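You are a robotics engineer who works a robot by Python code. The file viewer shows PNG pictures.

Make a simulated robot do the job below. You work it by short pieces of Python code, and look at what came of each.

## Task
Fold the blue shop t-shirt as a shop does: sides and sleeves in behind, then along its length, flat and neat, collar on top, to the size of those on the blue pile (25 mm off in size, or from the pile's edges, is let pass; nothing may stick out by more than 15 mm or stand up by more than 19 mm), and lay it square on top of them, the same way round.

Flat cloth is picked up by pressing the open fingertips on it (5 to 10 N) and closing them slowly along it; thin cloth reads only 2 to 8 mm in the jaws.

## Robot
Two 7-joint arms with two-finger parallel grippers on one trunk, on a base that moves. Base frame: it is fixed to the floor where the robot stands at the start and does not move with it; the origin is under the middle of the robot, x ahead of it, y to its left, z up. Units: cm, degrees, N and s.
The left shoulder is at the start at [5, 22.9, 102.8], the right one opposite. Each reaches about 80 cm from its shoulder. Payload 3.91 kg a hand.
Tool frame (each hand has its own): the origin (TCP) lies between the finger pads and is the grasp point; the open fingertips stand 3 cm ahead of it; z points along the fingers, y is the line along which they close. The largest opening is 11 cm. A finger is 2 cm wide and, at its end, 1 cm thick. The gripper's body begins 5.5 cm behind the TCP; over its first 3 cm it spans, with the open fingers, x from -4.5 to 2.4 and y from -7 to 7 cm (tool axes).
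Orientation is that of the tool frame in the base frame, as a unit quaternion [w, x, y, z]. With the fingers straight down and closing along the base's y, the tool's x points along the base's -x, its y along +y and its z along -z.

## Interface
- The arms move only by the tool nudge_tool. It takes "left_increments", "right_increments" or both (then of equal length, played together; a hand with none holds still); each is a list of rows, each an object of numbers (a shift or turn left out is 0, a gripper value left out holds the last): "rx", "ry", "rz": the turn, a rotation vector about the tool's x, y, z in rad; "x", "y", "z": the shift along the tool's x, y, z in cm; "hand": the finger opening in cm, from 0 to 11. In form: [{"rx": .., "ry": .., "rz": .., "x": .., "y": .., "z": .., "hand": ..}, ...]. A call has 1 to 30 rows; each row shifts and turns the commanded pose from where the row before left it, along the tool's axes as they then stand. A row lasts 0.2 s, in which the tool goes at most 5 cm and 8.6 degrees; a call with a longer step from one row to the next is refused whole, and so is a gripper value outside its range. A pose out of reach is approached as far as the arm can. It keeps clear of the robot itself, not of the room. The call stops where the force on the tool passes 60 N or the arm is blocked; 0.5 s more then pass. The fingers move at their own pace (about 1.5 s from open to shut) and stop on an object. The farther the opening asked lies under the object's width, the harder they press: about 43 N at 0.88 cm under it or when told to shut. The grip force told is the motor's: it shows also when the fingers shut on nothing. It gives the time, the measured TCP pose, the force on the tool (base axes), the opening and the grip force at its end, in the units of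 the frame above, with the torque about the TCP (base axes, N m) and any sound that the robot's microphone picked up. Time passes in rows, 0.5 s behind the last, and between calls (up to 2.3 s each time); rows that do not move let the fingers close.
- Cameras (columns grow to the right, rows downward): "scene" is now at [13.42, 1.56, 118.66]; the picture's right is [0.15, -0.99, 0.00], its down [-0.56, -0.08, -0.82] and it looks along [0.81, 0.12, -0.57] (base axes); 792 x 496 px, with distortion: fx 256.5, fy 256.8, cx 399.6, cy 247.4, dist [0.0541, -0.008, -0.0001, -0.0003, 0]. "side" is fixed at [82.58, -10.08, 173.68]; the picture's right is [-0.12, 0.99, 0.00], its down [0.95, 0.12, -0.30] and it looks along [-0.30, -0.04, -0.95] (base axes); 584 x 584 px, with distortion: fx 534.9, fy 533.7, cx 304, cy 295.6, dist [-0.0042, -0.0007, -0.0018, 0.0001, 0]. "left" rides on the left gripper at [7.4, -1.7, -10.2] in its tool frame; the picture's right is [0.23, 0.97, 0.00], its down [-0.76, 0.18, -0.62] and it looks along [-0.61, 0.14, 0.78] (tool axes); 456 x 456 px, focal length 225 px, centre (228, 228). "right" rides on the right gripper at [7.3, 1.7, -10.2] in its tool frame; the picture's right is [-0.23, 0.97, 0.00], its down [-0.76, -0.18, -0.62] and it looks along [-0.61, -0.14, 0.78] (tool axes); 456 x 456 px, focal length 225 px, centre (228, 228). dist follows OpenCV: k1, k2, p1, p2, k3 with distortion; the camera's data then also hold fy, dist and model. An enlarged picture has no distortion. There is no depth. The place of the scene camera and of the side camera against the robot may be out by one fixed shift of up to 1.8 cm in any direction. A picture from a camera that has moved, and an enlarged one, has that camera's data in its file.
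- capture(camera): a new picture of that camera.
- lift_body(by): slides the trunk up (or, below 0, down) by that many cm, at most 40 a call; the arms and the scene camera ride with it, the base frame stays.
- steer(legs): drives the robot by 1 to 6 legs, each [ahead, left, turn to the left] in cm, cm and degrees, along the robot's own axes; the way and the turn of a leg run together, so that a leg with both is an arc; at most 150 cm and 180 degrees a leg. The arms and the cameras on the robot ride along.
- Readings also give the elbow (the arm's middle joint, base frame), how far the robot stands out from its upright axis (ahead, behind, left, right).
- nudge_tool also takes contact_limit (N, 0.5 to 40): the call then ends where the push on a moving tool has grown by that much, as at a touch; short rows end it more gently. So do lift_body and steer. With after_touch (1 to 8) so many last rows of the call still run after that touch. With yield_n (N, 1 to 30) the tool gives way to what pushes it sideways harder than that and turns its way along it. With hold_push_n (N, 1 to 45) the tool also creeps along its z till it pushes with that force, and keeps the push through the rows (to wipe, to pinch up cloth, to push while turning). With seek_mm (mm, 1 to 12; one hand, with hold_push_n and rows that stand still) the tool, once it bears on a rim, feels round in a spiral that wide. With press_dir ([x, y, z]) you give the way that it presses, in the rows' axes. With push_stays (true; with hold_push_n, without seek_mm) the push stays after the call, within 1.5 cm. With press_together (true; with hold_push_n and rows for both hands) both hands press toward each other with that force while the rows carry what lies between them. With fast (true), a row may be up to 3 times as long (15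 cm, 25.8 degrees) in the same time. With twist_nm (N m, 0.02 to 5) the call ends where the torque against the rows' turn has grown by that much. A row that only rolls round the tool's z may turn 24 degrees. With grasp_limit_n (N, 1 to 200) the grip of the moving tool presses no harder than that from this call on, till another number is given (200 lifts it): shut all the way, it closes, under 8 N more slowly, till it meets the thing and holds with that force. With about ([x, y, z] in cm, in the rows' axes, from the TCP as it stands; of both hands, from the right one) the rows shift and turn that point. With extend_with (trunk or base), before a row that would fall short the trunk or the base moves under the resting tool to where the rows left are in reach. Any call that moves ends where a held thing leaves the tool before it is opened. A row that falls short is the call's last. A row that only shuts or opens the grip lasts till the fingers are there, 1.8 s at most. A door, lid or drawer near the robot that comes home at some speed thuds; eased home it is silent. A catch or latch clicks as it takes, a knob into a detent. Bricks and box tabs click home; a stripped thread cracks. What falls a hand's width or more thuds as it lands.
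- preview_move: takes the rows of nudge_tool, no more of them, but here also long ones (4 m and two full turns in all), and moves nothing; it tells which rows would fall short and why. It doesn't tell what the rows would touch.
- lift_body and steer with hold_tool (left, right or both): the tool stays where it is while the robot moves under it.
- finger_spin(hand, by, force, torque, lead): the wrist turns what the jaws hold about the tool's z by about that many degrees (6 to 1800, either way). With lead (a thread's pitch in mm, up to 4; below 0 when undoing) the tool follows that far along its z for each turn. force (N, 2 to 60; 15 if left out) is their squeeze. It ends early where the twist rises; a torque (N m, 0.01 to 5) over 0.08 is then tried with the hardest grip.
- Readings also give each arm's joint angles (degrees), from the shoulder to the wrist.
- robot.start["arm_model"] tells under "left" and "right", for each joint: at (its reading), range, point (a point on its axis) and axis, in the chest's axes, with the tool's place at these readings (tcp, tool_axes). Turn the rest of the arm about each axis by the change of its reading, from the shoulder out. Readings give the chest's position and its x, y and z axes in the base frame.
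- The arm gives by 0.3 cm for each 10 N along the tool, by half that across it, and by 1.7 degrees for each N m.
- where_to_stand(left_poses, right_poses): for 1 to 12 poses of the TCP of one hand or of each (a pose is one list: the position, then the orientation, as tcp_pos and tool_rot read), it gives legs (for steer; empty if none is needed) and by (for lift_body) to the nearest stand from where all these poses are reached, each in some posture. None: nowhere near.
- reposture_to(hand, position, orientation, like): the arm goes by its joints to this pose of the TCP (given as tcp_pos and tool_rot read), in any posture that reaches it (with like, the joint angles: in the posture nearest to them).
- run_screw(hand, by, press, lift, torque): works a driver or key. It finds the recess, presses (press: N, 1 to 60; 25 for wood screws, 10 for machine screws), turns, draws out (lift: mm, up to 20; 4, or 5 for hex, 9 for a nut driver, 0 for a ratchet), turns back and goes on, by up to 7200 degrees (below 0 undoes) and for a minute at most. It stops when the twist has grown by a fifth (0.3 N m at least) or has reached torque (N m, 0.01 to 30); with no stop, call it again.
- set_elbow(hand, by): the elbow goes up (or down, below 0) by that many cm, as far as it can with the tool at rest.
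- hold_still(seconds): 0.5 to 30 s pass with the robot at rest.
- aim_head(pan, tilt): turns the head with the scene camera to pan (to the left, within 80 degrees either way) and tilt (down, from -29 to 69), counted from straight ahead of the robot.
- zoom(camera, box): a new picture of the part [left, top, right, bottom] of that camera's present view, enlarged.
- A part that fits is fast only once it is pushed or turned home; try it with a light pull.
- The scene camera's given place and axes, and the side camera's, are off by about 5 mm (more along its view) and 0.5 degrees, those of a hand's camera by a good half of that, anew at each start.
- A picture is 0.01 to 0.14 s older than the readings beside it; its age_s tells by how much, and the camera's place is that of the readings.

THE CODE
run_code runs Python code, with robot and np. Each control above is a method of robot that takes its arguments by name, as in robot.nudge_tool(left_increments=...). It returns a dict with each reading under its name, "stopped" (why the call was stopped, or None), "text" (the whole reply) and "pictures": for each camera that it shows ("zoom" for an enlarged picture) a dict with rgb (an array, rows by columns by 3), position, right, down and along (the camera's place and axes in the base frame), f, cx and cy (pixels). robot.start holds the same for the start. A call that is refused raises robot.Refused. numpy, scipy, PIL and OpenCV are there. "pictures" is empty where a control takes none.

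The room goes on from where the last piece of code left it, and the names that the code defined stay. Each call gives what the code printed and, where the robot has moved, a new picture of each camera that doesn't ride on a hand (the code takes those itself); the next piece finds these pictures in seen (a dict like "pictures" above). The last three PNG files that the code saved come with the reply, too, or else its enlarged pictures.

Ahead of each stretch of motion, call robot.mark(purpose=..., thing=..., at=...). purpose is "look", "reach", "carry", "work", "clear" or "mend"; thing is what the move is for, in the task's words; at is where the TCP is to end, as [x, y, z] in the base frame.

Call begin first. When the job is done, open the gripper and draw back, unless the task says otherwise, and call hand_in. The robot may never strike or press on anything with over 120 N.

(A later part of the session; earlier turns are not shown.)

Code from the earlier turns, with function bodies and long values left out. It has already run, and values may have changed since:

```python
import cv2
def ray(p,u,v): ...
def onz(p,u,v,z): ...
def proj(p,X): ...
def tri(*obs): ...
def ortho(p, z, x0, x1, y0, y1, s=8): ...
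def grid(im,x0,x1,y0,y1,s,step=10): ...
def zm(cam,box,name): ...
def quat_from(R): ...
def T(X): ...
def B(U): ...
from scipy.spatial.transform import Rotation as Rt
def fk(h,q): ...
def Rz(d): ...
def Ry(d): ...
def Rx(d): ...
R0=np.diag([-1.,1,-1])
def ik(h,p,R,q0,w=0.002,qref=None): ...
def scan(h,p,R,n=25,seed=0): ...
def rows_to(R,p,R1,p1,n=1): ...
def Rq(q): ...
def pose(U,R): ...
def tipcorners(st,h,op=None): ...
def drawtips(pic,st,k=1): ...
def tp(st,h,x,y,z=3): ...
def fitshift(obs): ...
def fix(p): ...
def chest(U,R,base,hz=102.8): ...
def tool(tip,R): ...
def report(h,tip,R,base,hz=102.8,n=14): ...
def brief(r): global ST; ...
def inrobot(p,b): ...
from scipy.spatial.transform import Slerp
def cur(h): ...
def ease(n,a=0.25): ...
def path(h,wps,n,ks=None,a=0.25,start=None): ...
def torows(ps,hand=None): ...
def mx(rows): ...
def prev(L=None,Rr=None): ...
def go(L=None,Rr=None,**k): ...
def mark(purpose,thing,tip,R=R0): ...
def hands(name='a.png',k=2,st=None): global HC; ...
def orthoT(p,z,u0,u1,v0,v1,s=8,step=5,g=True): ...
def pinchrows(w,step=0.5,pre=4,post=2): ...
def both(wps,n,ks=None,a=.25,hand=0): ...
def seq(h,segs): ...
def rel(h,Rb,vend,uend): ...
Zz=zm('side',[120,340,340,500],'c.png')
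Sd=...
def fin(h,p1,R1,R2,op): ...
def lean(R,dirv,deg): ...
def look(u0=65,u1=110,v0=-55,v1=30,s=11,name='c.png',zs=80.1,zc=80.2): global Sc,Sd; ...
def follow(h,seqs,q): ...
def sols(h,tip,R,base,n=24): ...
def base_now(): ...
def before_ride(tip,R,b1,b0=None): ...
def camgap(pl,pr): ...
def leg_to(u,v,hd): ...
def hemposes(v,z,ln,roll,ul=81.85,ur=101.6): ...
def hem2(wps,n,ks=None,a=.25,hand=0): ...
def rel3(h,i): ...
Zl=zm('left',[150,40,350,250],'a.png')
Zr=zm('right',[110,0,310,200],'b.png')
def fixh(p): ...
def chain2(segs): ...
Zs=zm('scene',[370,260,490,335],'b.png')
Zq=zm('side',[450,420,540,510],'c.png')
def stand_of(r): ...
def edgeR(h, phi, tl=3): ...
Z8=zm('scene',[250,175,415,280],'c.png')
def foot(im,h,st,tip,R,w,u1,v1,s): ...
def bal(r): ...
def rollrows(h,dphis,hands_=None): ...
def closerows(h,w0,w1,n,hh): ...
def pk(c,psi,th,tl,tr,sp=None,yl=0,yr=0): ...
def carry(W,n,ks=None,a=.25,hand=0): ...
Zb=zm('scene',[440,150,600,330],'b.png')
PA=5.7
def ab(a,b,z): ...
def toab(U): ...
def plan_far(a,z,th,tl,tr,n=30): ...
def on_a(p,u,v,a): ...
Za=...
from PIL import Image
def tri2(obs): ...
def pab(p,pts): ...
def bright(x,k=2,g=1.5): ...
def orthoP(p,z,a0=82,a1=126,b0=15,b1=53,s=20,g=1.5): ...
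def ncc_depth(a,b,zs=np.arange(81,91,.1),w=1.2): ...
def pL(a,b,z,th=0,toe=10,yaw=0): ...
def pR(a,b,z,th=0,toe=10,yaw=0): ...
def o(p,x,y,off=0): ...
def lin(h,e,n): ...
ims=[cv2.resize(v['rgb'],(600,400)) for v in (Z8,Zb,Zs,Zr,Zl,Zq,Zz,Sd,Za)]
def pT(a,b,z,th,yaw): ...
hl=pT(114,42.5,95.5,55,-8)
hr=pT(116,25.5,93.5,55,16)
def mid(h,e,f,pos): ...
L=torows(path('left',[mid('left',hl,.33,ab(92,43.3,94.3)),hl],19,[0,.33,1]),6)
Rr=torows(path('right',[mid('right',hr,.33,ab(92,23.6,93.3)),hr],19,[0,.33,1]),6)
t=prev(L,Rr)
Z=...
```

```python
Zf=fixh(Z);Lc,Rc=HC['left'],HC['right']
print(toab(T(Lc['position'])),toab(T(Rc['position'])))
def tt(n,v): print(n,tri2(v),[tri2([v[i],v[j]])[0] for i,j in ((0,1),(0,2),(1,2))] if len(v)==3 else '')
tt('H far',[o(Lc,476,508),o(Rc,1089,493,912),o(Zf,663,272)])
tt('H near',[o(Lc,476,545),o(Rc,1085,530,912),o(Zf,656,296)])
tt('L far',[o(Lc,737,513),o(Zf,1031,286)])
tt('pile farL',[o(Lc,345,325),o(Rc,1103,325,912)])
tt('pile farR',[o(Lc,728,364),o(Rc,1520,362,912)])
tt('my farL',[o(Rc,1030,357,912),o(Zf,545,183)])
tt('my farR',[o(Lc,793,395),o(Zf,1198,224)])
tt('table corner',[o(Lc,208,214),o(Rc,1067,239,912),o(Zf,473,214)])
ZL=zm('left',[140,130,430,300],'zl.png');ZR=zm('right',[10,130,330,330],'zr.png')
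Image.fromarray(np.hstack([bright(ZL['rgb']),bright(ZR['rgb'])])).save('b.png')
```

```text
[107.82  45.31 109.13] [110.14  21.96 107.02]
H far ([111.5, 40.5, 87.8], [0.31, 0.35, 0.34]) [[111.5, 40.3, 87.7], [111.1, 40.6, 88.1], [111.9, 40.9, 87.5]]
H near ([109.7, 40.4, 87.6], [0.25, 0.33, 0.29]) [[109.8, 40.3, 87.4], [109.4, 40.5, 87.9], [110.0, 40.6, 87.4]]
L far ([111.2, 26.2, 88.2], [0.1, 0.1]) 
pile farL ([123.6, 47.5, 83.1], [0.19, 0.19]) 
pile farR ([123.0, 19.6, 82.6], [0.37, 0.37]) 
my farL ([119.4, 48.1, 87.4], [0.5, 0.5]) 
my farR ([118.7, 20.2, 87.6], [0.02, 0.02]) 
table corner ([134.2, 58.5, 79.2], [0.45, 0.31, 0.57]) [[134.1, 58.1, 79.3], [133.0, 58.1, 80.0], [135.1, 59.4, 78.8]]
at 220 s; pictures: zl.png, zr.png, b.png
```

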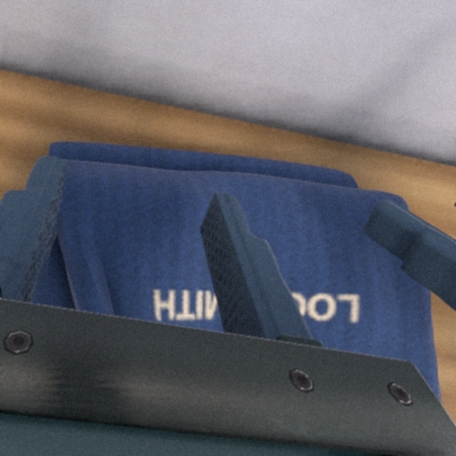

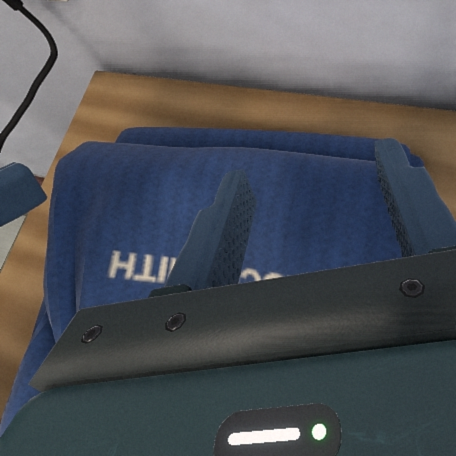

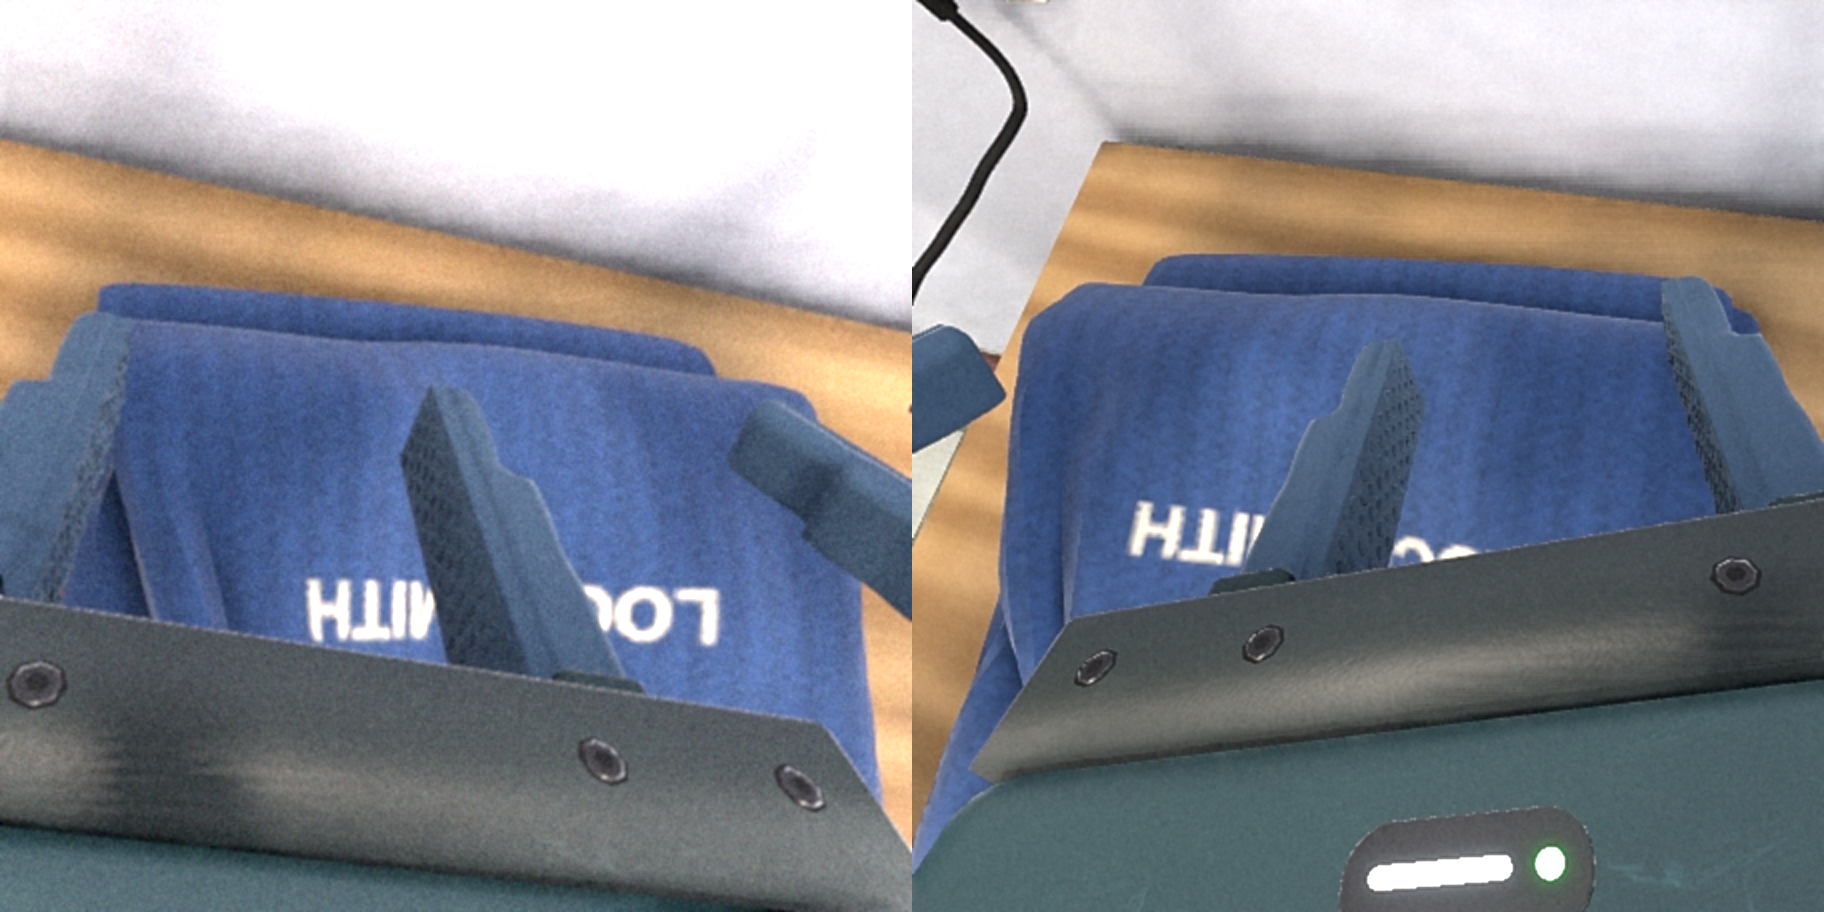

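```python
from scipy.ndimage import gaussian_filter, uniform_filter
def orthoG(p,z,a0,a1,b0,b1,s,da=0,db=0):
    As=np.arange(a1,a0,-1/s);Bs=np.arange(b1,b0,-1/s)
    A,Bb=np.meshgrid(As+da,Bs+db,indexing='ij')
    X=B(np.stack([A.ravel(),Bb.ravel(),np.full(A.size,z)],1)@Rz(PA).T)
    uv=proj(p,X).astype(np.float32)
    g=np.log(p['rgb'].astype(np.float32).mean(2)+5)
    im=cv2.remap(g,uv[:,0].reshape(A.shape),uv[:,1].reshape(A.shape),cv2.INTER_LINEAR)
    return gaussian_filter(im,s*.1)-gaussian_filter(im,s*.6)
def sweep(p,q,a0,a1,b0,b1,zs,s=10,w=2.4,das=(0,)):
    best=None
    for da in das:
        S_=[]
        for z in zs:
            x=orthoG(p,z,a0,a1,b0,b1,s);y=orthoG(q,z,a0,a1,b0,b1,s,da)
            f=lambda m:uniform_filter(m,int(w*s))
            S_.append(f(x*y)/np.sqrt(f(x*x)*f(y*y)+1e-12))
        S_=np.array(S_);sc=np.mean(S_.max(0));print('da',da,round(float(sc),3))
        if best is None or sc>best[0]: best=(sc,S_)
    S_=best[1];return zs[S_.argmax(0)],S_.max(0)
zs=np.arange(85,91,.1)
Hm,Q=sweep(ZL,ZR,108,122,20,48,zs,das=(0,.2,.4,.6,.8))
print('    ',' '.join('%6d'%b for b in range(47,20,-2)))
for a in range(120,108,-1):
    print(a,' ',' '.join(('%6.1f'%Hm[int((122-a)*10),int((48-b)*10)] if Q[int((122-a)*10),int((48-b)*10)]>.45 else '     .') for b in range(47,20,-2)))
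```

```text
da 0 0.462
da 0.2 0.507
da 0.4 0.555
da 0.6 0.54
da 0.8 0.501
         47     45     43     41     39     37     35     33     31     29     27     25     23     21
120     90.7   85.0   85.9   85.9   86.0   86.7   86.7   86.8   87.7   87.3   87.5   87.3   86.4      .
119        .      .   86.2   86.7   87.1   87.8   90.1   88.4   87.6   87.6   87.7   87.4      .      .
118        .   87.4      .   88.4   88.3   90.1   90.9   90.2   88.6   87.7   87.8   85.3      .      .
117        .   88.7   88.6   87.4   88.4   90.4   90.4   90.3   90.4   87.8   87.9      .      .      .
116        .   88.6   86.2   88.6   88.5      .   89.4   89.4      .   88.0   88.0      .      .      .
115        .   85.0   88.4   88.5   88.3      .   89.5      .      .   88.0   88.1      .   85.7      .
114     86.0      .   88.4      .      .   89.9   89.6      .      .   88.0   88.2   88.1      .      .
113     86.0      .   86.6   88.1   85.0   89.8   89.7      .      .   86.4      .      .      .      .
112     85.9   87.7   89.8   87.6      .   86.7      .      .   87.4   87.0      .      .      .   89.0
111     85.7   87.7   89.8   87.5      .   86.7      .      .      .      .      .      .   86.0      .
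110        .      .   89.8   87.5      .   86.8      .      .      .      .      .      .   90.6   89.9
109     88.7      .      .   87.5      .      .      .      .      .      .      .      .      .      .
at 220 s; pictures: none, as the robot has not moved
```

```python
eL=pT(116.6,42.8,87.0,55,-8);eR=pT(117.2,25.0,87.0,55,16)
L=torows(path('left',[pT(115.2,42.6,89.8,55,-8),eL],12,[0,.5,1]),6)
Rr=torows(path('right',[pT(116.1,25.1,89.4,55,16),eR],12,[0,.5,1]),6)
t=prev(L,Rr)
if 'every row' in t:
    mark('work','press the far fold of the blue t-shirt flat',*eR)
    r=go(L,Rr,contact_limit=10)
    hands()
    Z=zm('scene',[260,150,460,300],'z.png');Image.fromarray(bright(Z['rgb'],2,1.3)).save('z.png')
    Image.fromarray(np.hstack([orthoP(HC['left'],86,a0=98,a1=128,s=22),orthoP(HC['right'],86,a0=98,a1=128,s=22)])).save('c.png')
```

```text
L 12 (np.float64(1.36), np.float64(0.1))
R 12 (np.float64(0.95), np.float64(0.0))
every row is in reach
t 224.6 stopped: None | base u,v,head 36.7 21.6 11.8 chest z 102.74 out [82.0, 30.0, 38.0, 30.0]
  left tip [111.75, 54.14, 87.1] z-ax [0.82, -0.03, -0.58] y-ax [-0.04, -1.0, -0.0] open 6.03 grip 0.1 F [-0.2, 0.0, 0.9] elbow [64.0, 59.0, 102.0] q [87.9, 19.9, -92.5, 44.2, -104.7, 33.0, 19.1]
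  right tip [114.21, 36.47, 86.96] z-ax [0.76, 0.3, -0.58] y-ax [0.37, -0.93, -0.0] open 6.03 grip 0.1 F [0.2, 0.3, 1.5] elbow [76.0, 9.0, 99.0] q [83.0, -2.2, -77.3, 33.6, -134.9, 43.2, 38.1]
  >> left joints allow a turn about the tool's z of: [190.0, -160.0] | right joints allow a turn about the tool's z of: [140.0, -220.0] | stops so far: 2
at 225 s; pictures: scene, side, a.png, z.png, c.png
```

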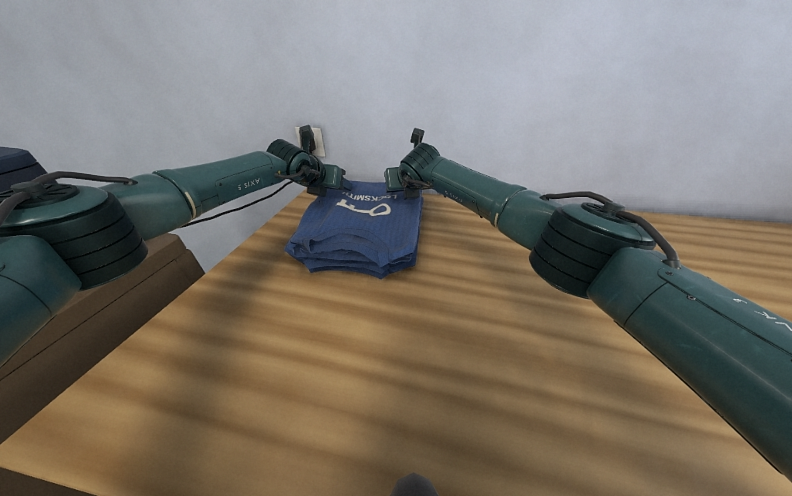

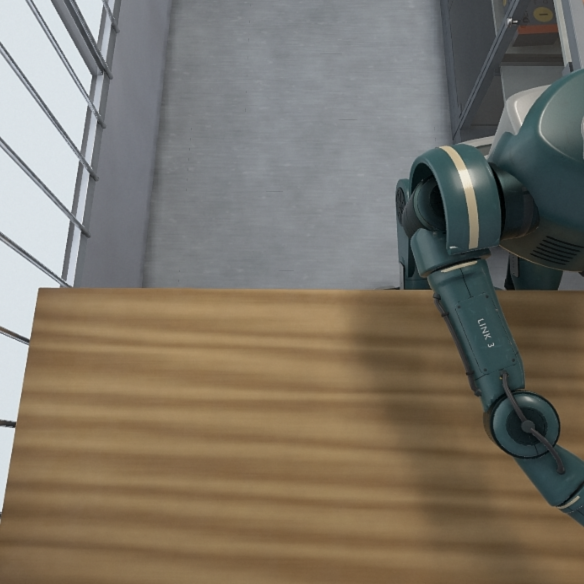

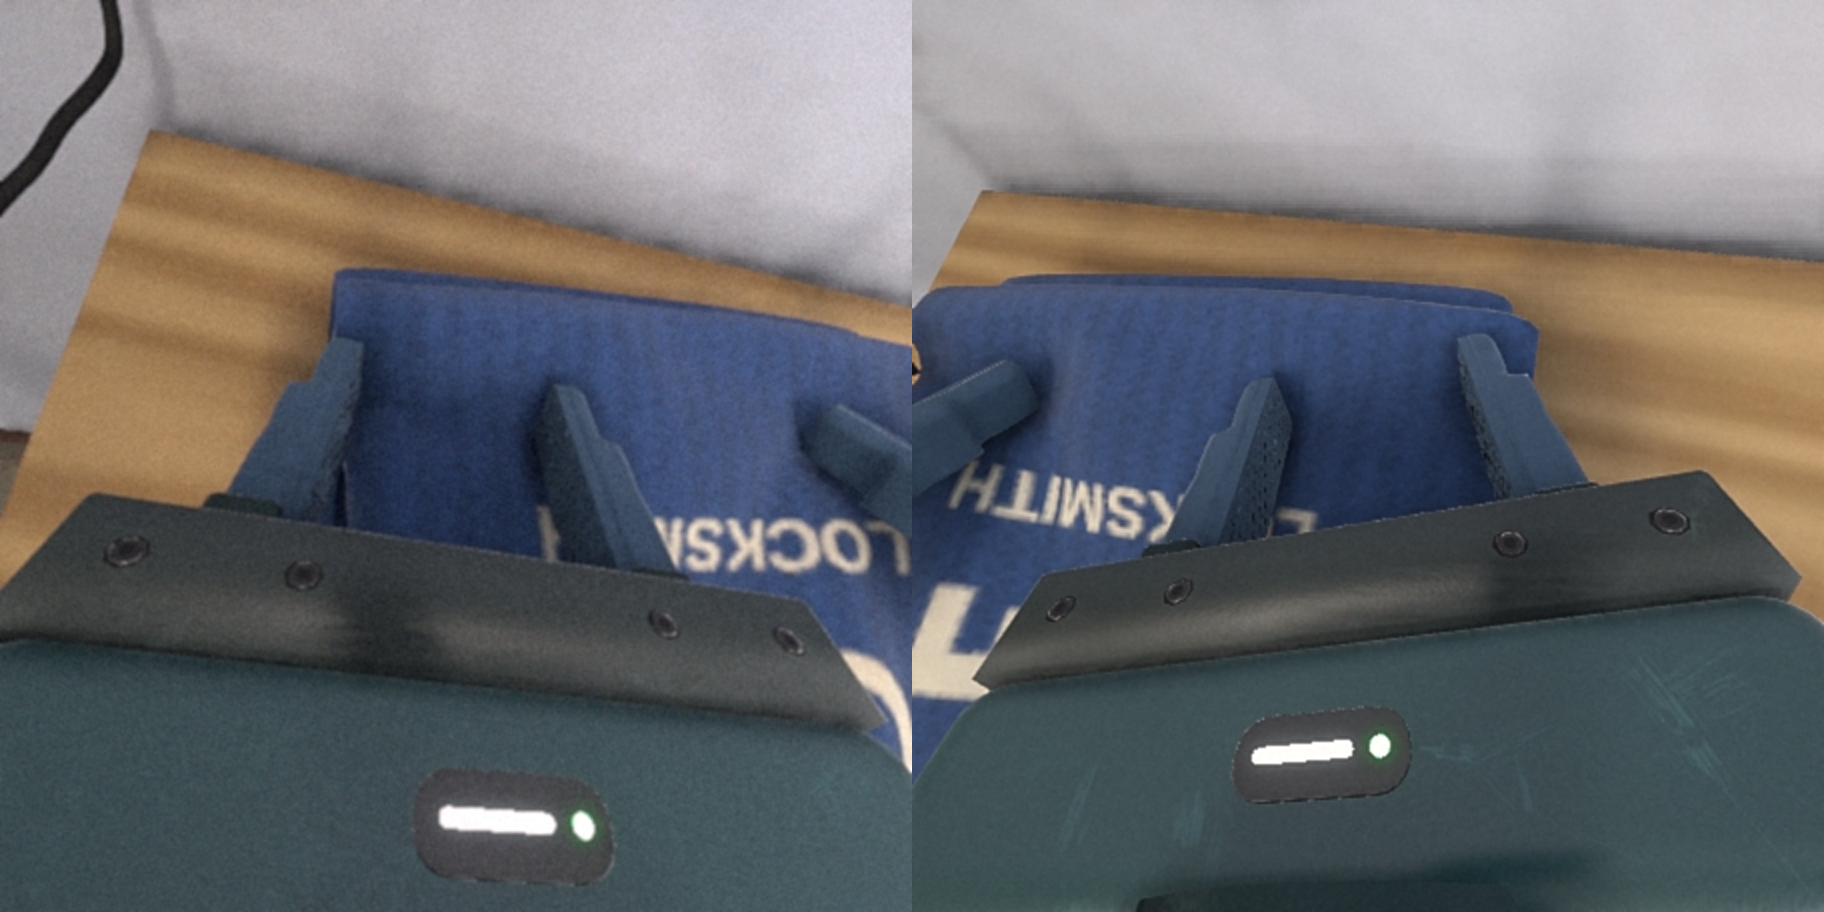

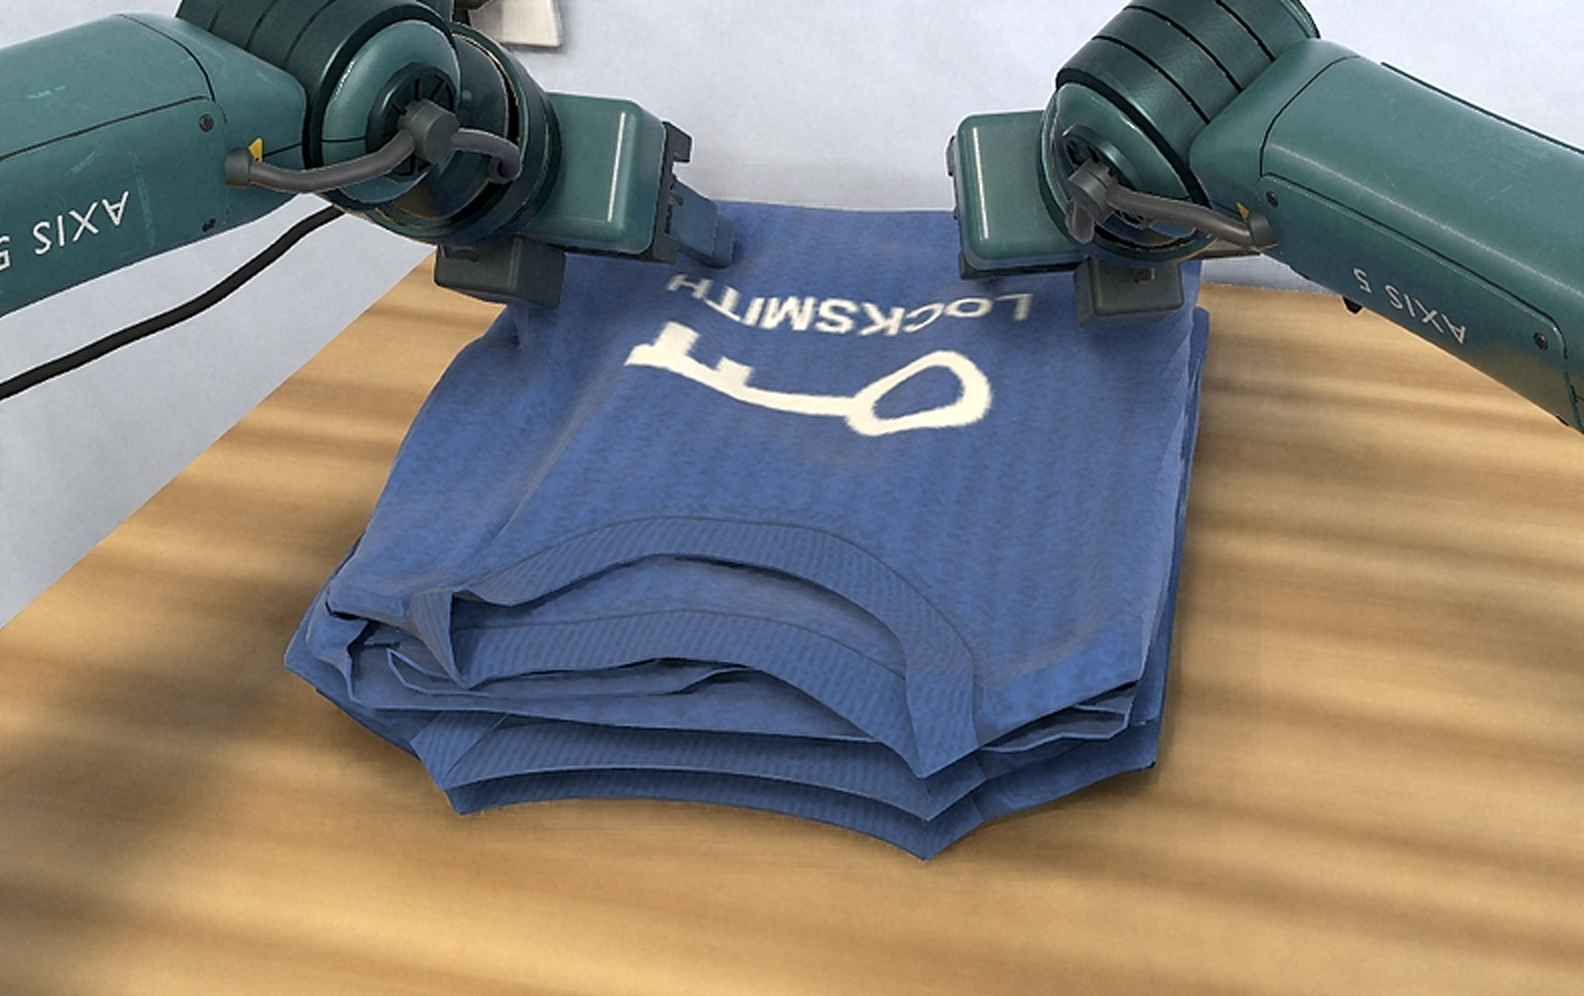

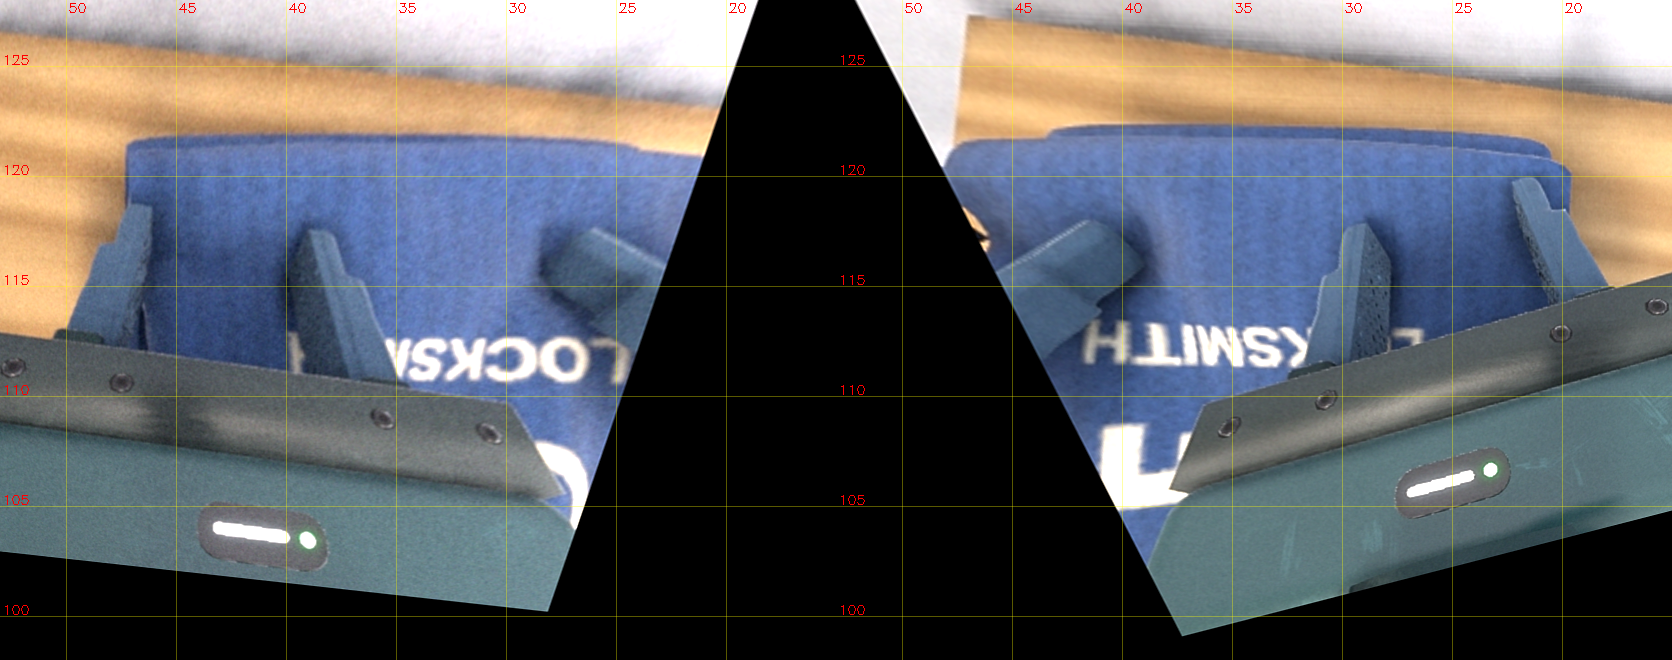

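```python
Zref=zm('scene',[280,215,425,285],'z0.png')
eL=pT(116.8,42.8,85.7,55,-8);eR=pT(117.3,25.0,85.9,55,16)
L=torows(path('left',[eL],6),6);Rr=torows(path('right',[eR],6),6)
t=prev(L,Rr)
if 'every row' in t:
    r=go(L,Rr,contact_limit=8)
    hands()
    Z=zm('scene',[260,150,460,300],'z.png');Image.fromarray(bright(Z['rgb'],2,1.3)).save('z.png')
    Image.fromarray(np.hstack([orthoP(HC['left'],86,a0=98,a1=128,s=22),orthoP(HC['right'],86,a0=98,a1=128,s=22)])).save('c.png')
```

```text
L 6 (np.float64(0.32), np.float64(0.1))
R 6 (np.float64(0.24), np.float64(0.0))
every row is in reach
t 226.2 stopped: None | base u,v,head 36.7 21.6 11.8 chest z 102.78 out [82.0, 30.0, 37.0, 30.0]
  left tip [111.95, 54.14, 86.09] z-ax [0.83, -0.04, -0.56] y-ax [-0.04, -1.0, 0.01] open 6.03 grip 0.0 F [-1.4, 0.7, 5.7] elbow [64.0, 59.0, 101.0] q [86.5, 19.4, -92.1, 43.0, -104.7, 30.8, 18.6]
  right tip [114.19, 36.55, 86.25] z-ax [0.76, 0.31, -0.57] y-ax [0.37, -0.93, -0.0] open 6.03 grip 0.1 F [0.7, 0.0, 6.4] elbow [75.0, 9.0, 99.0] q [82.2, -2.3, -77.7, 33.4, -135.8, 42.0, 39.1]
  >> left joints allow a turn about the tool's z of: [190.0, -160.0] | right joints allow a turn about the tool's z of: [140.0, -220.0] | stops so far: 2
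at 227 s; pictures: scene, side, a.png, z.png, c.png
```

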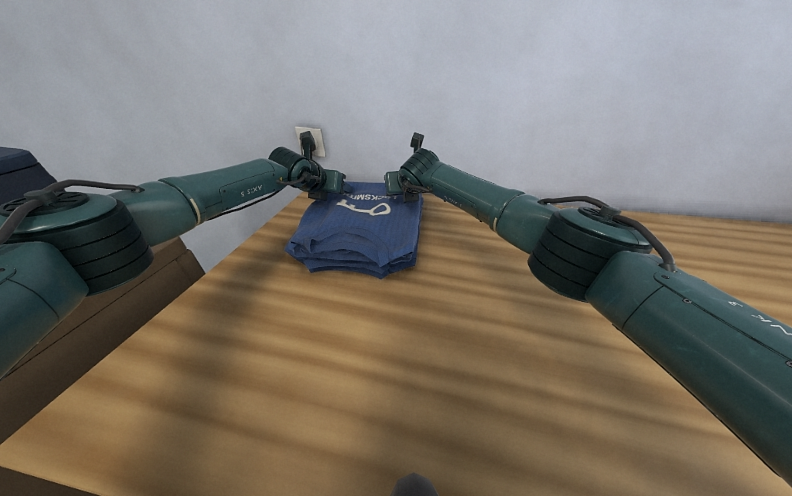

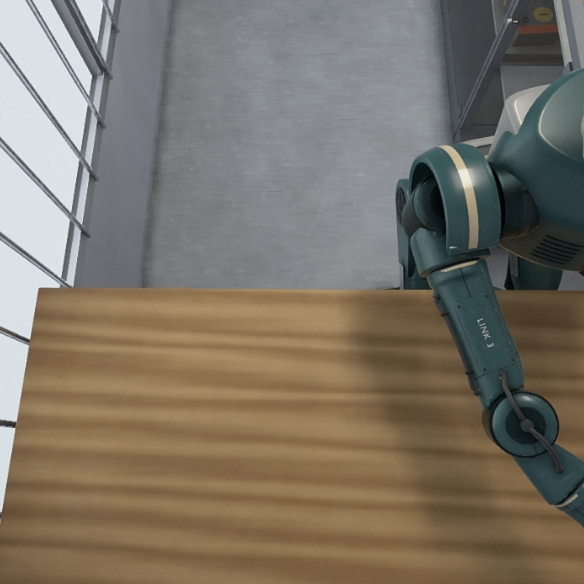

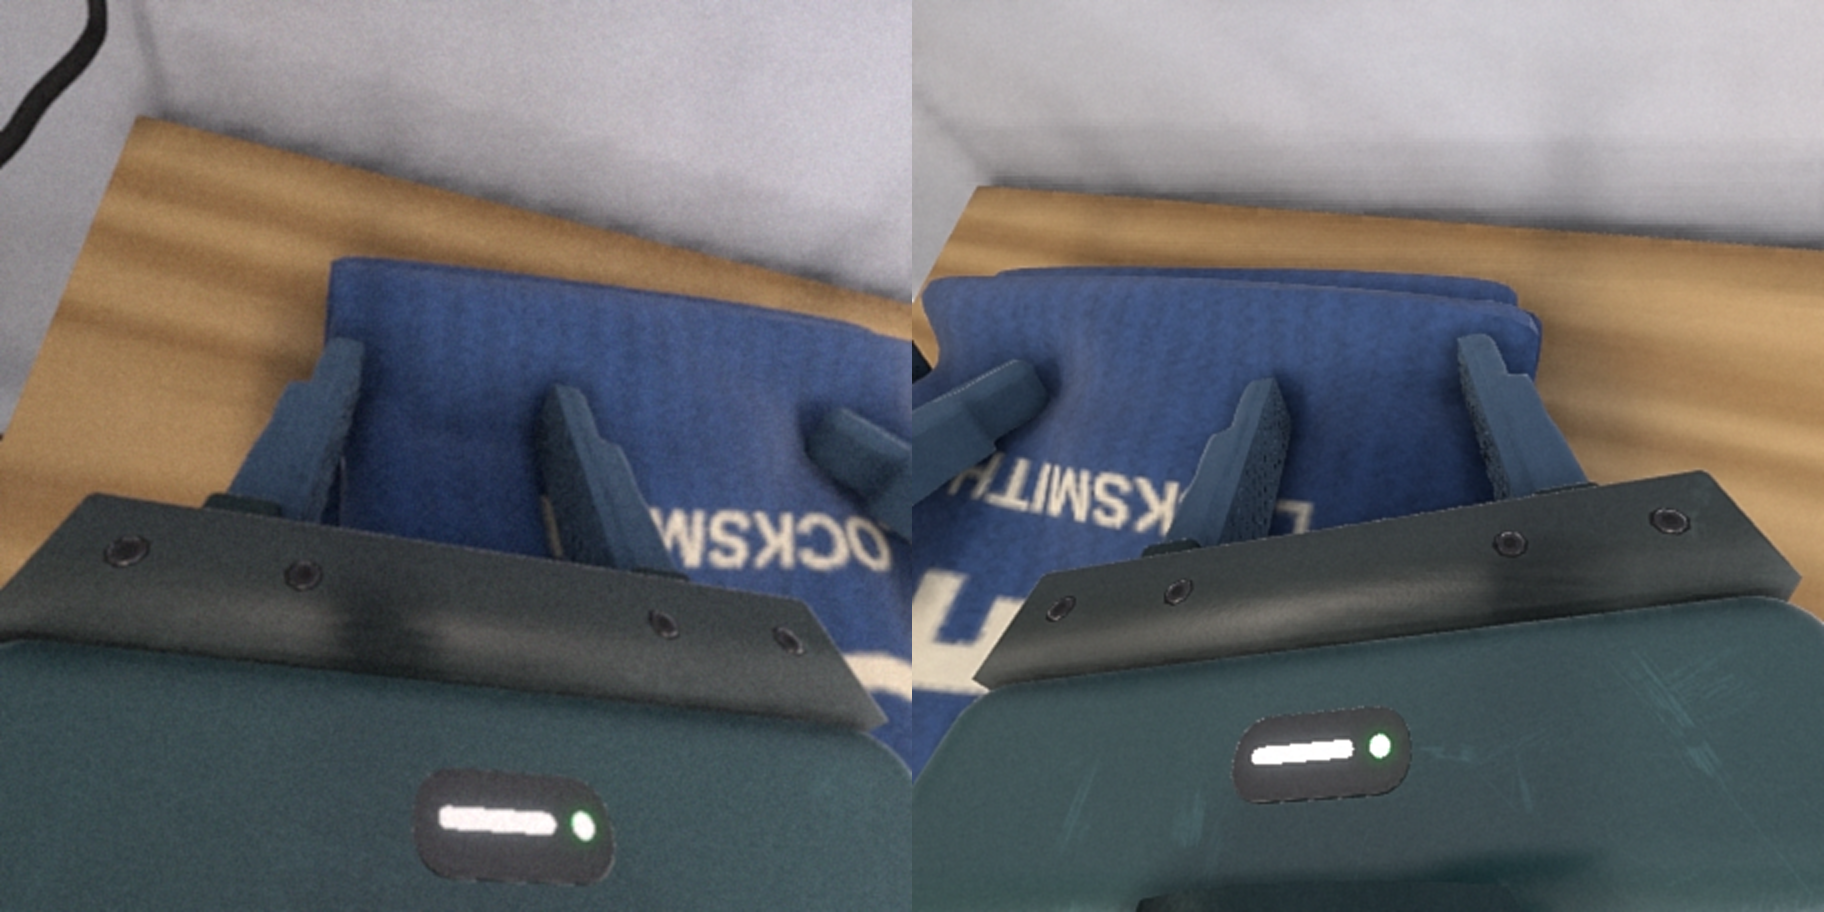

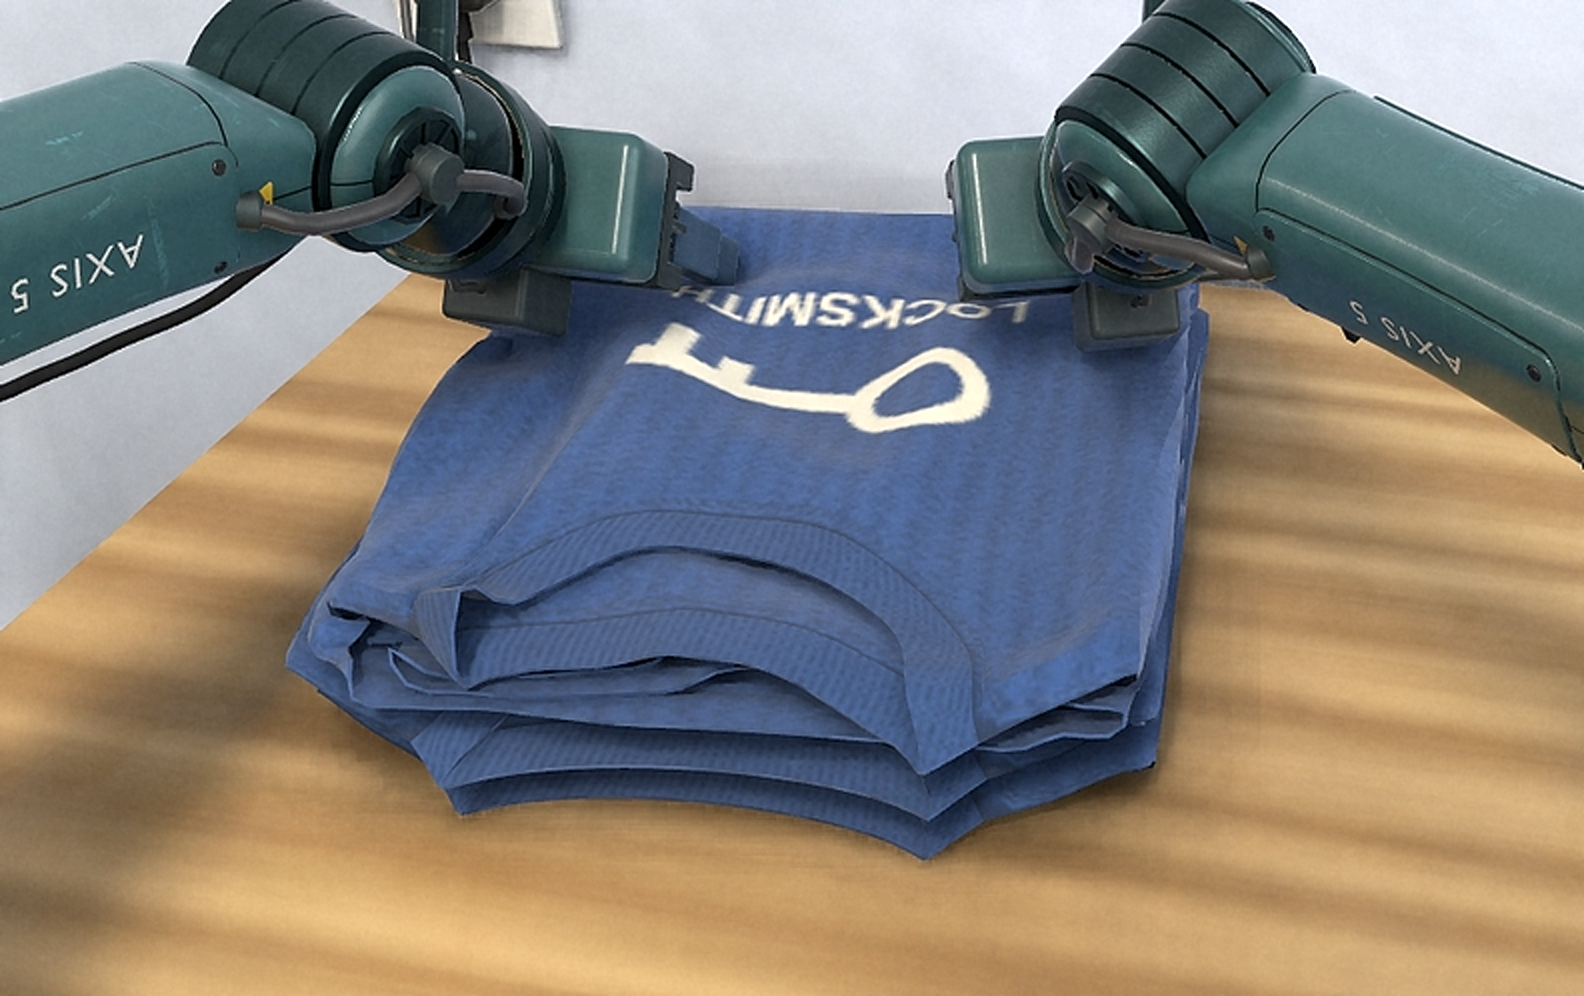

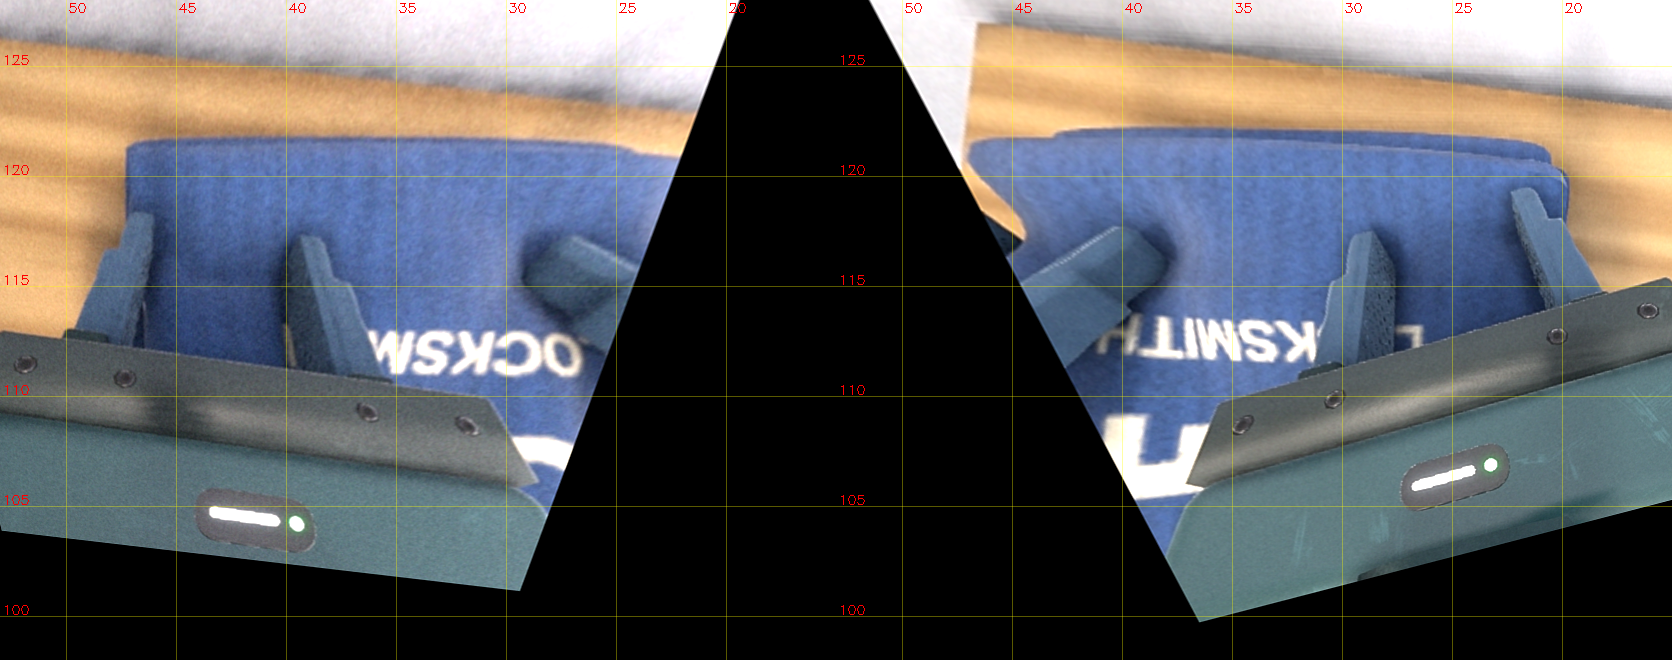

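```python
def shiftrows(h,d,n,dth=0,hand=None):
    p,R=cur(h);e=(p+ab(*d),Rt.from_rotvec(np.radians(dth)*R[:,1]).as_matrix()@R if dth else R)
    return torows(path(h,[e],n),hand),e
Zref=zm('scene',[280,215,425,285],'z0.png')
L,eL=shiftrows('left',(1.5,0,0),8,1);Rr,eR=shiftrows('right',(1.6,0,0),8,2)
print(eR[1][:,2],cur('right')[1][:,2])
t=prev(L,Rr)
if 'every row' in t:
    mark('work','slide the blue t-shirt square on the pile',*eR)
    r=go(L,Rr)
    hands()
    Z=zm('scene',[280,215,425,285],'z.png')
    Image.fromarray(np.vstack([bright(Zref['rgb'][60:],1.6,1.3),bright(Z['rgb'][60:],1.6,1.3)])).save('z.png')
    Image.fromarray(np.hstack([orthoP(HC['left'],86,a0=98,a1=128,s=22),orthoP(HC['right'],86,a0=98,a1=128,s=22)])).save('c.png')
```

```text
[ 0.78  0.31 -0.54] [ 0.76  0.31 -0.57]
L 8 (np.float64(0.25), np.float64(0.2))
R 8 (np.float64(0.26), np.float64(0.3))
every row is in reach
t 231.7 stopped: None | base u,v,head 36.7 21.6 11.8 chest z 102.77 out [84.0, 30.0, 34.0, 30.0]
  left tip [113.42, 54.28, 85.95] z-ax [0.83, -0.04, -0.56] y-ax [-0.05, -1.0, 0.01] open 6.03 grip 0.2 F [-1.9, -0.2, 3.9] elbow [65.0, 57.0, 100.0] q [85.2, 14.6, -88.7, 33.0, -98.5, 30.2, 7.8]
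  right tip [115.7, 36.65, 86.0] z-ax [0.78, 0.32, -0.54] y-ax [0.37, -0.93, -0.0] open 6.03 grip 0.0 F [-1.6, -0.2, 3.4] elbow [75.0, 12.0, 99.0] q [82.5, -7.0, -76.5, 22.4, -133.0, 35.9, 32.9]
  >> left joints allow a turn about the tool's z of: [180.0, -160.0] | right joints allow a turn about the tool's z of: [150.0, -210.0] | stops so far: 2
at 232 s; pictures: scene, side, a.png, z.png, c.png
```

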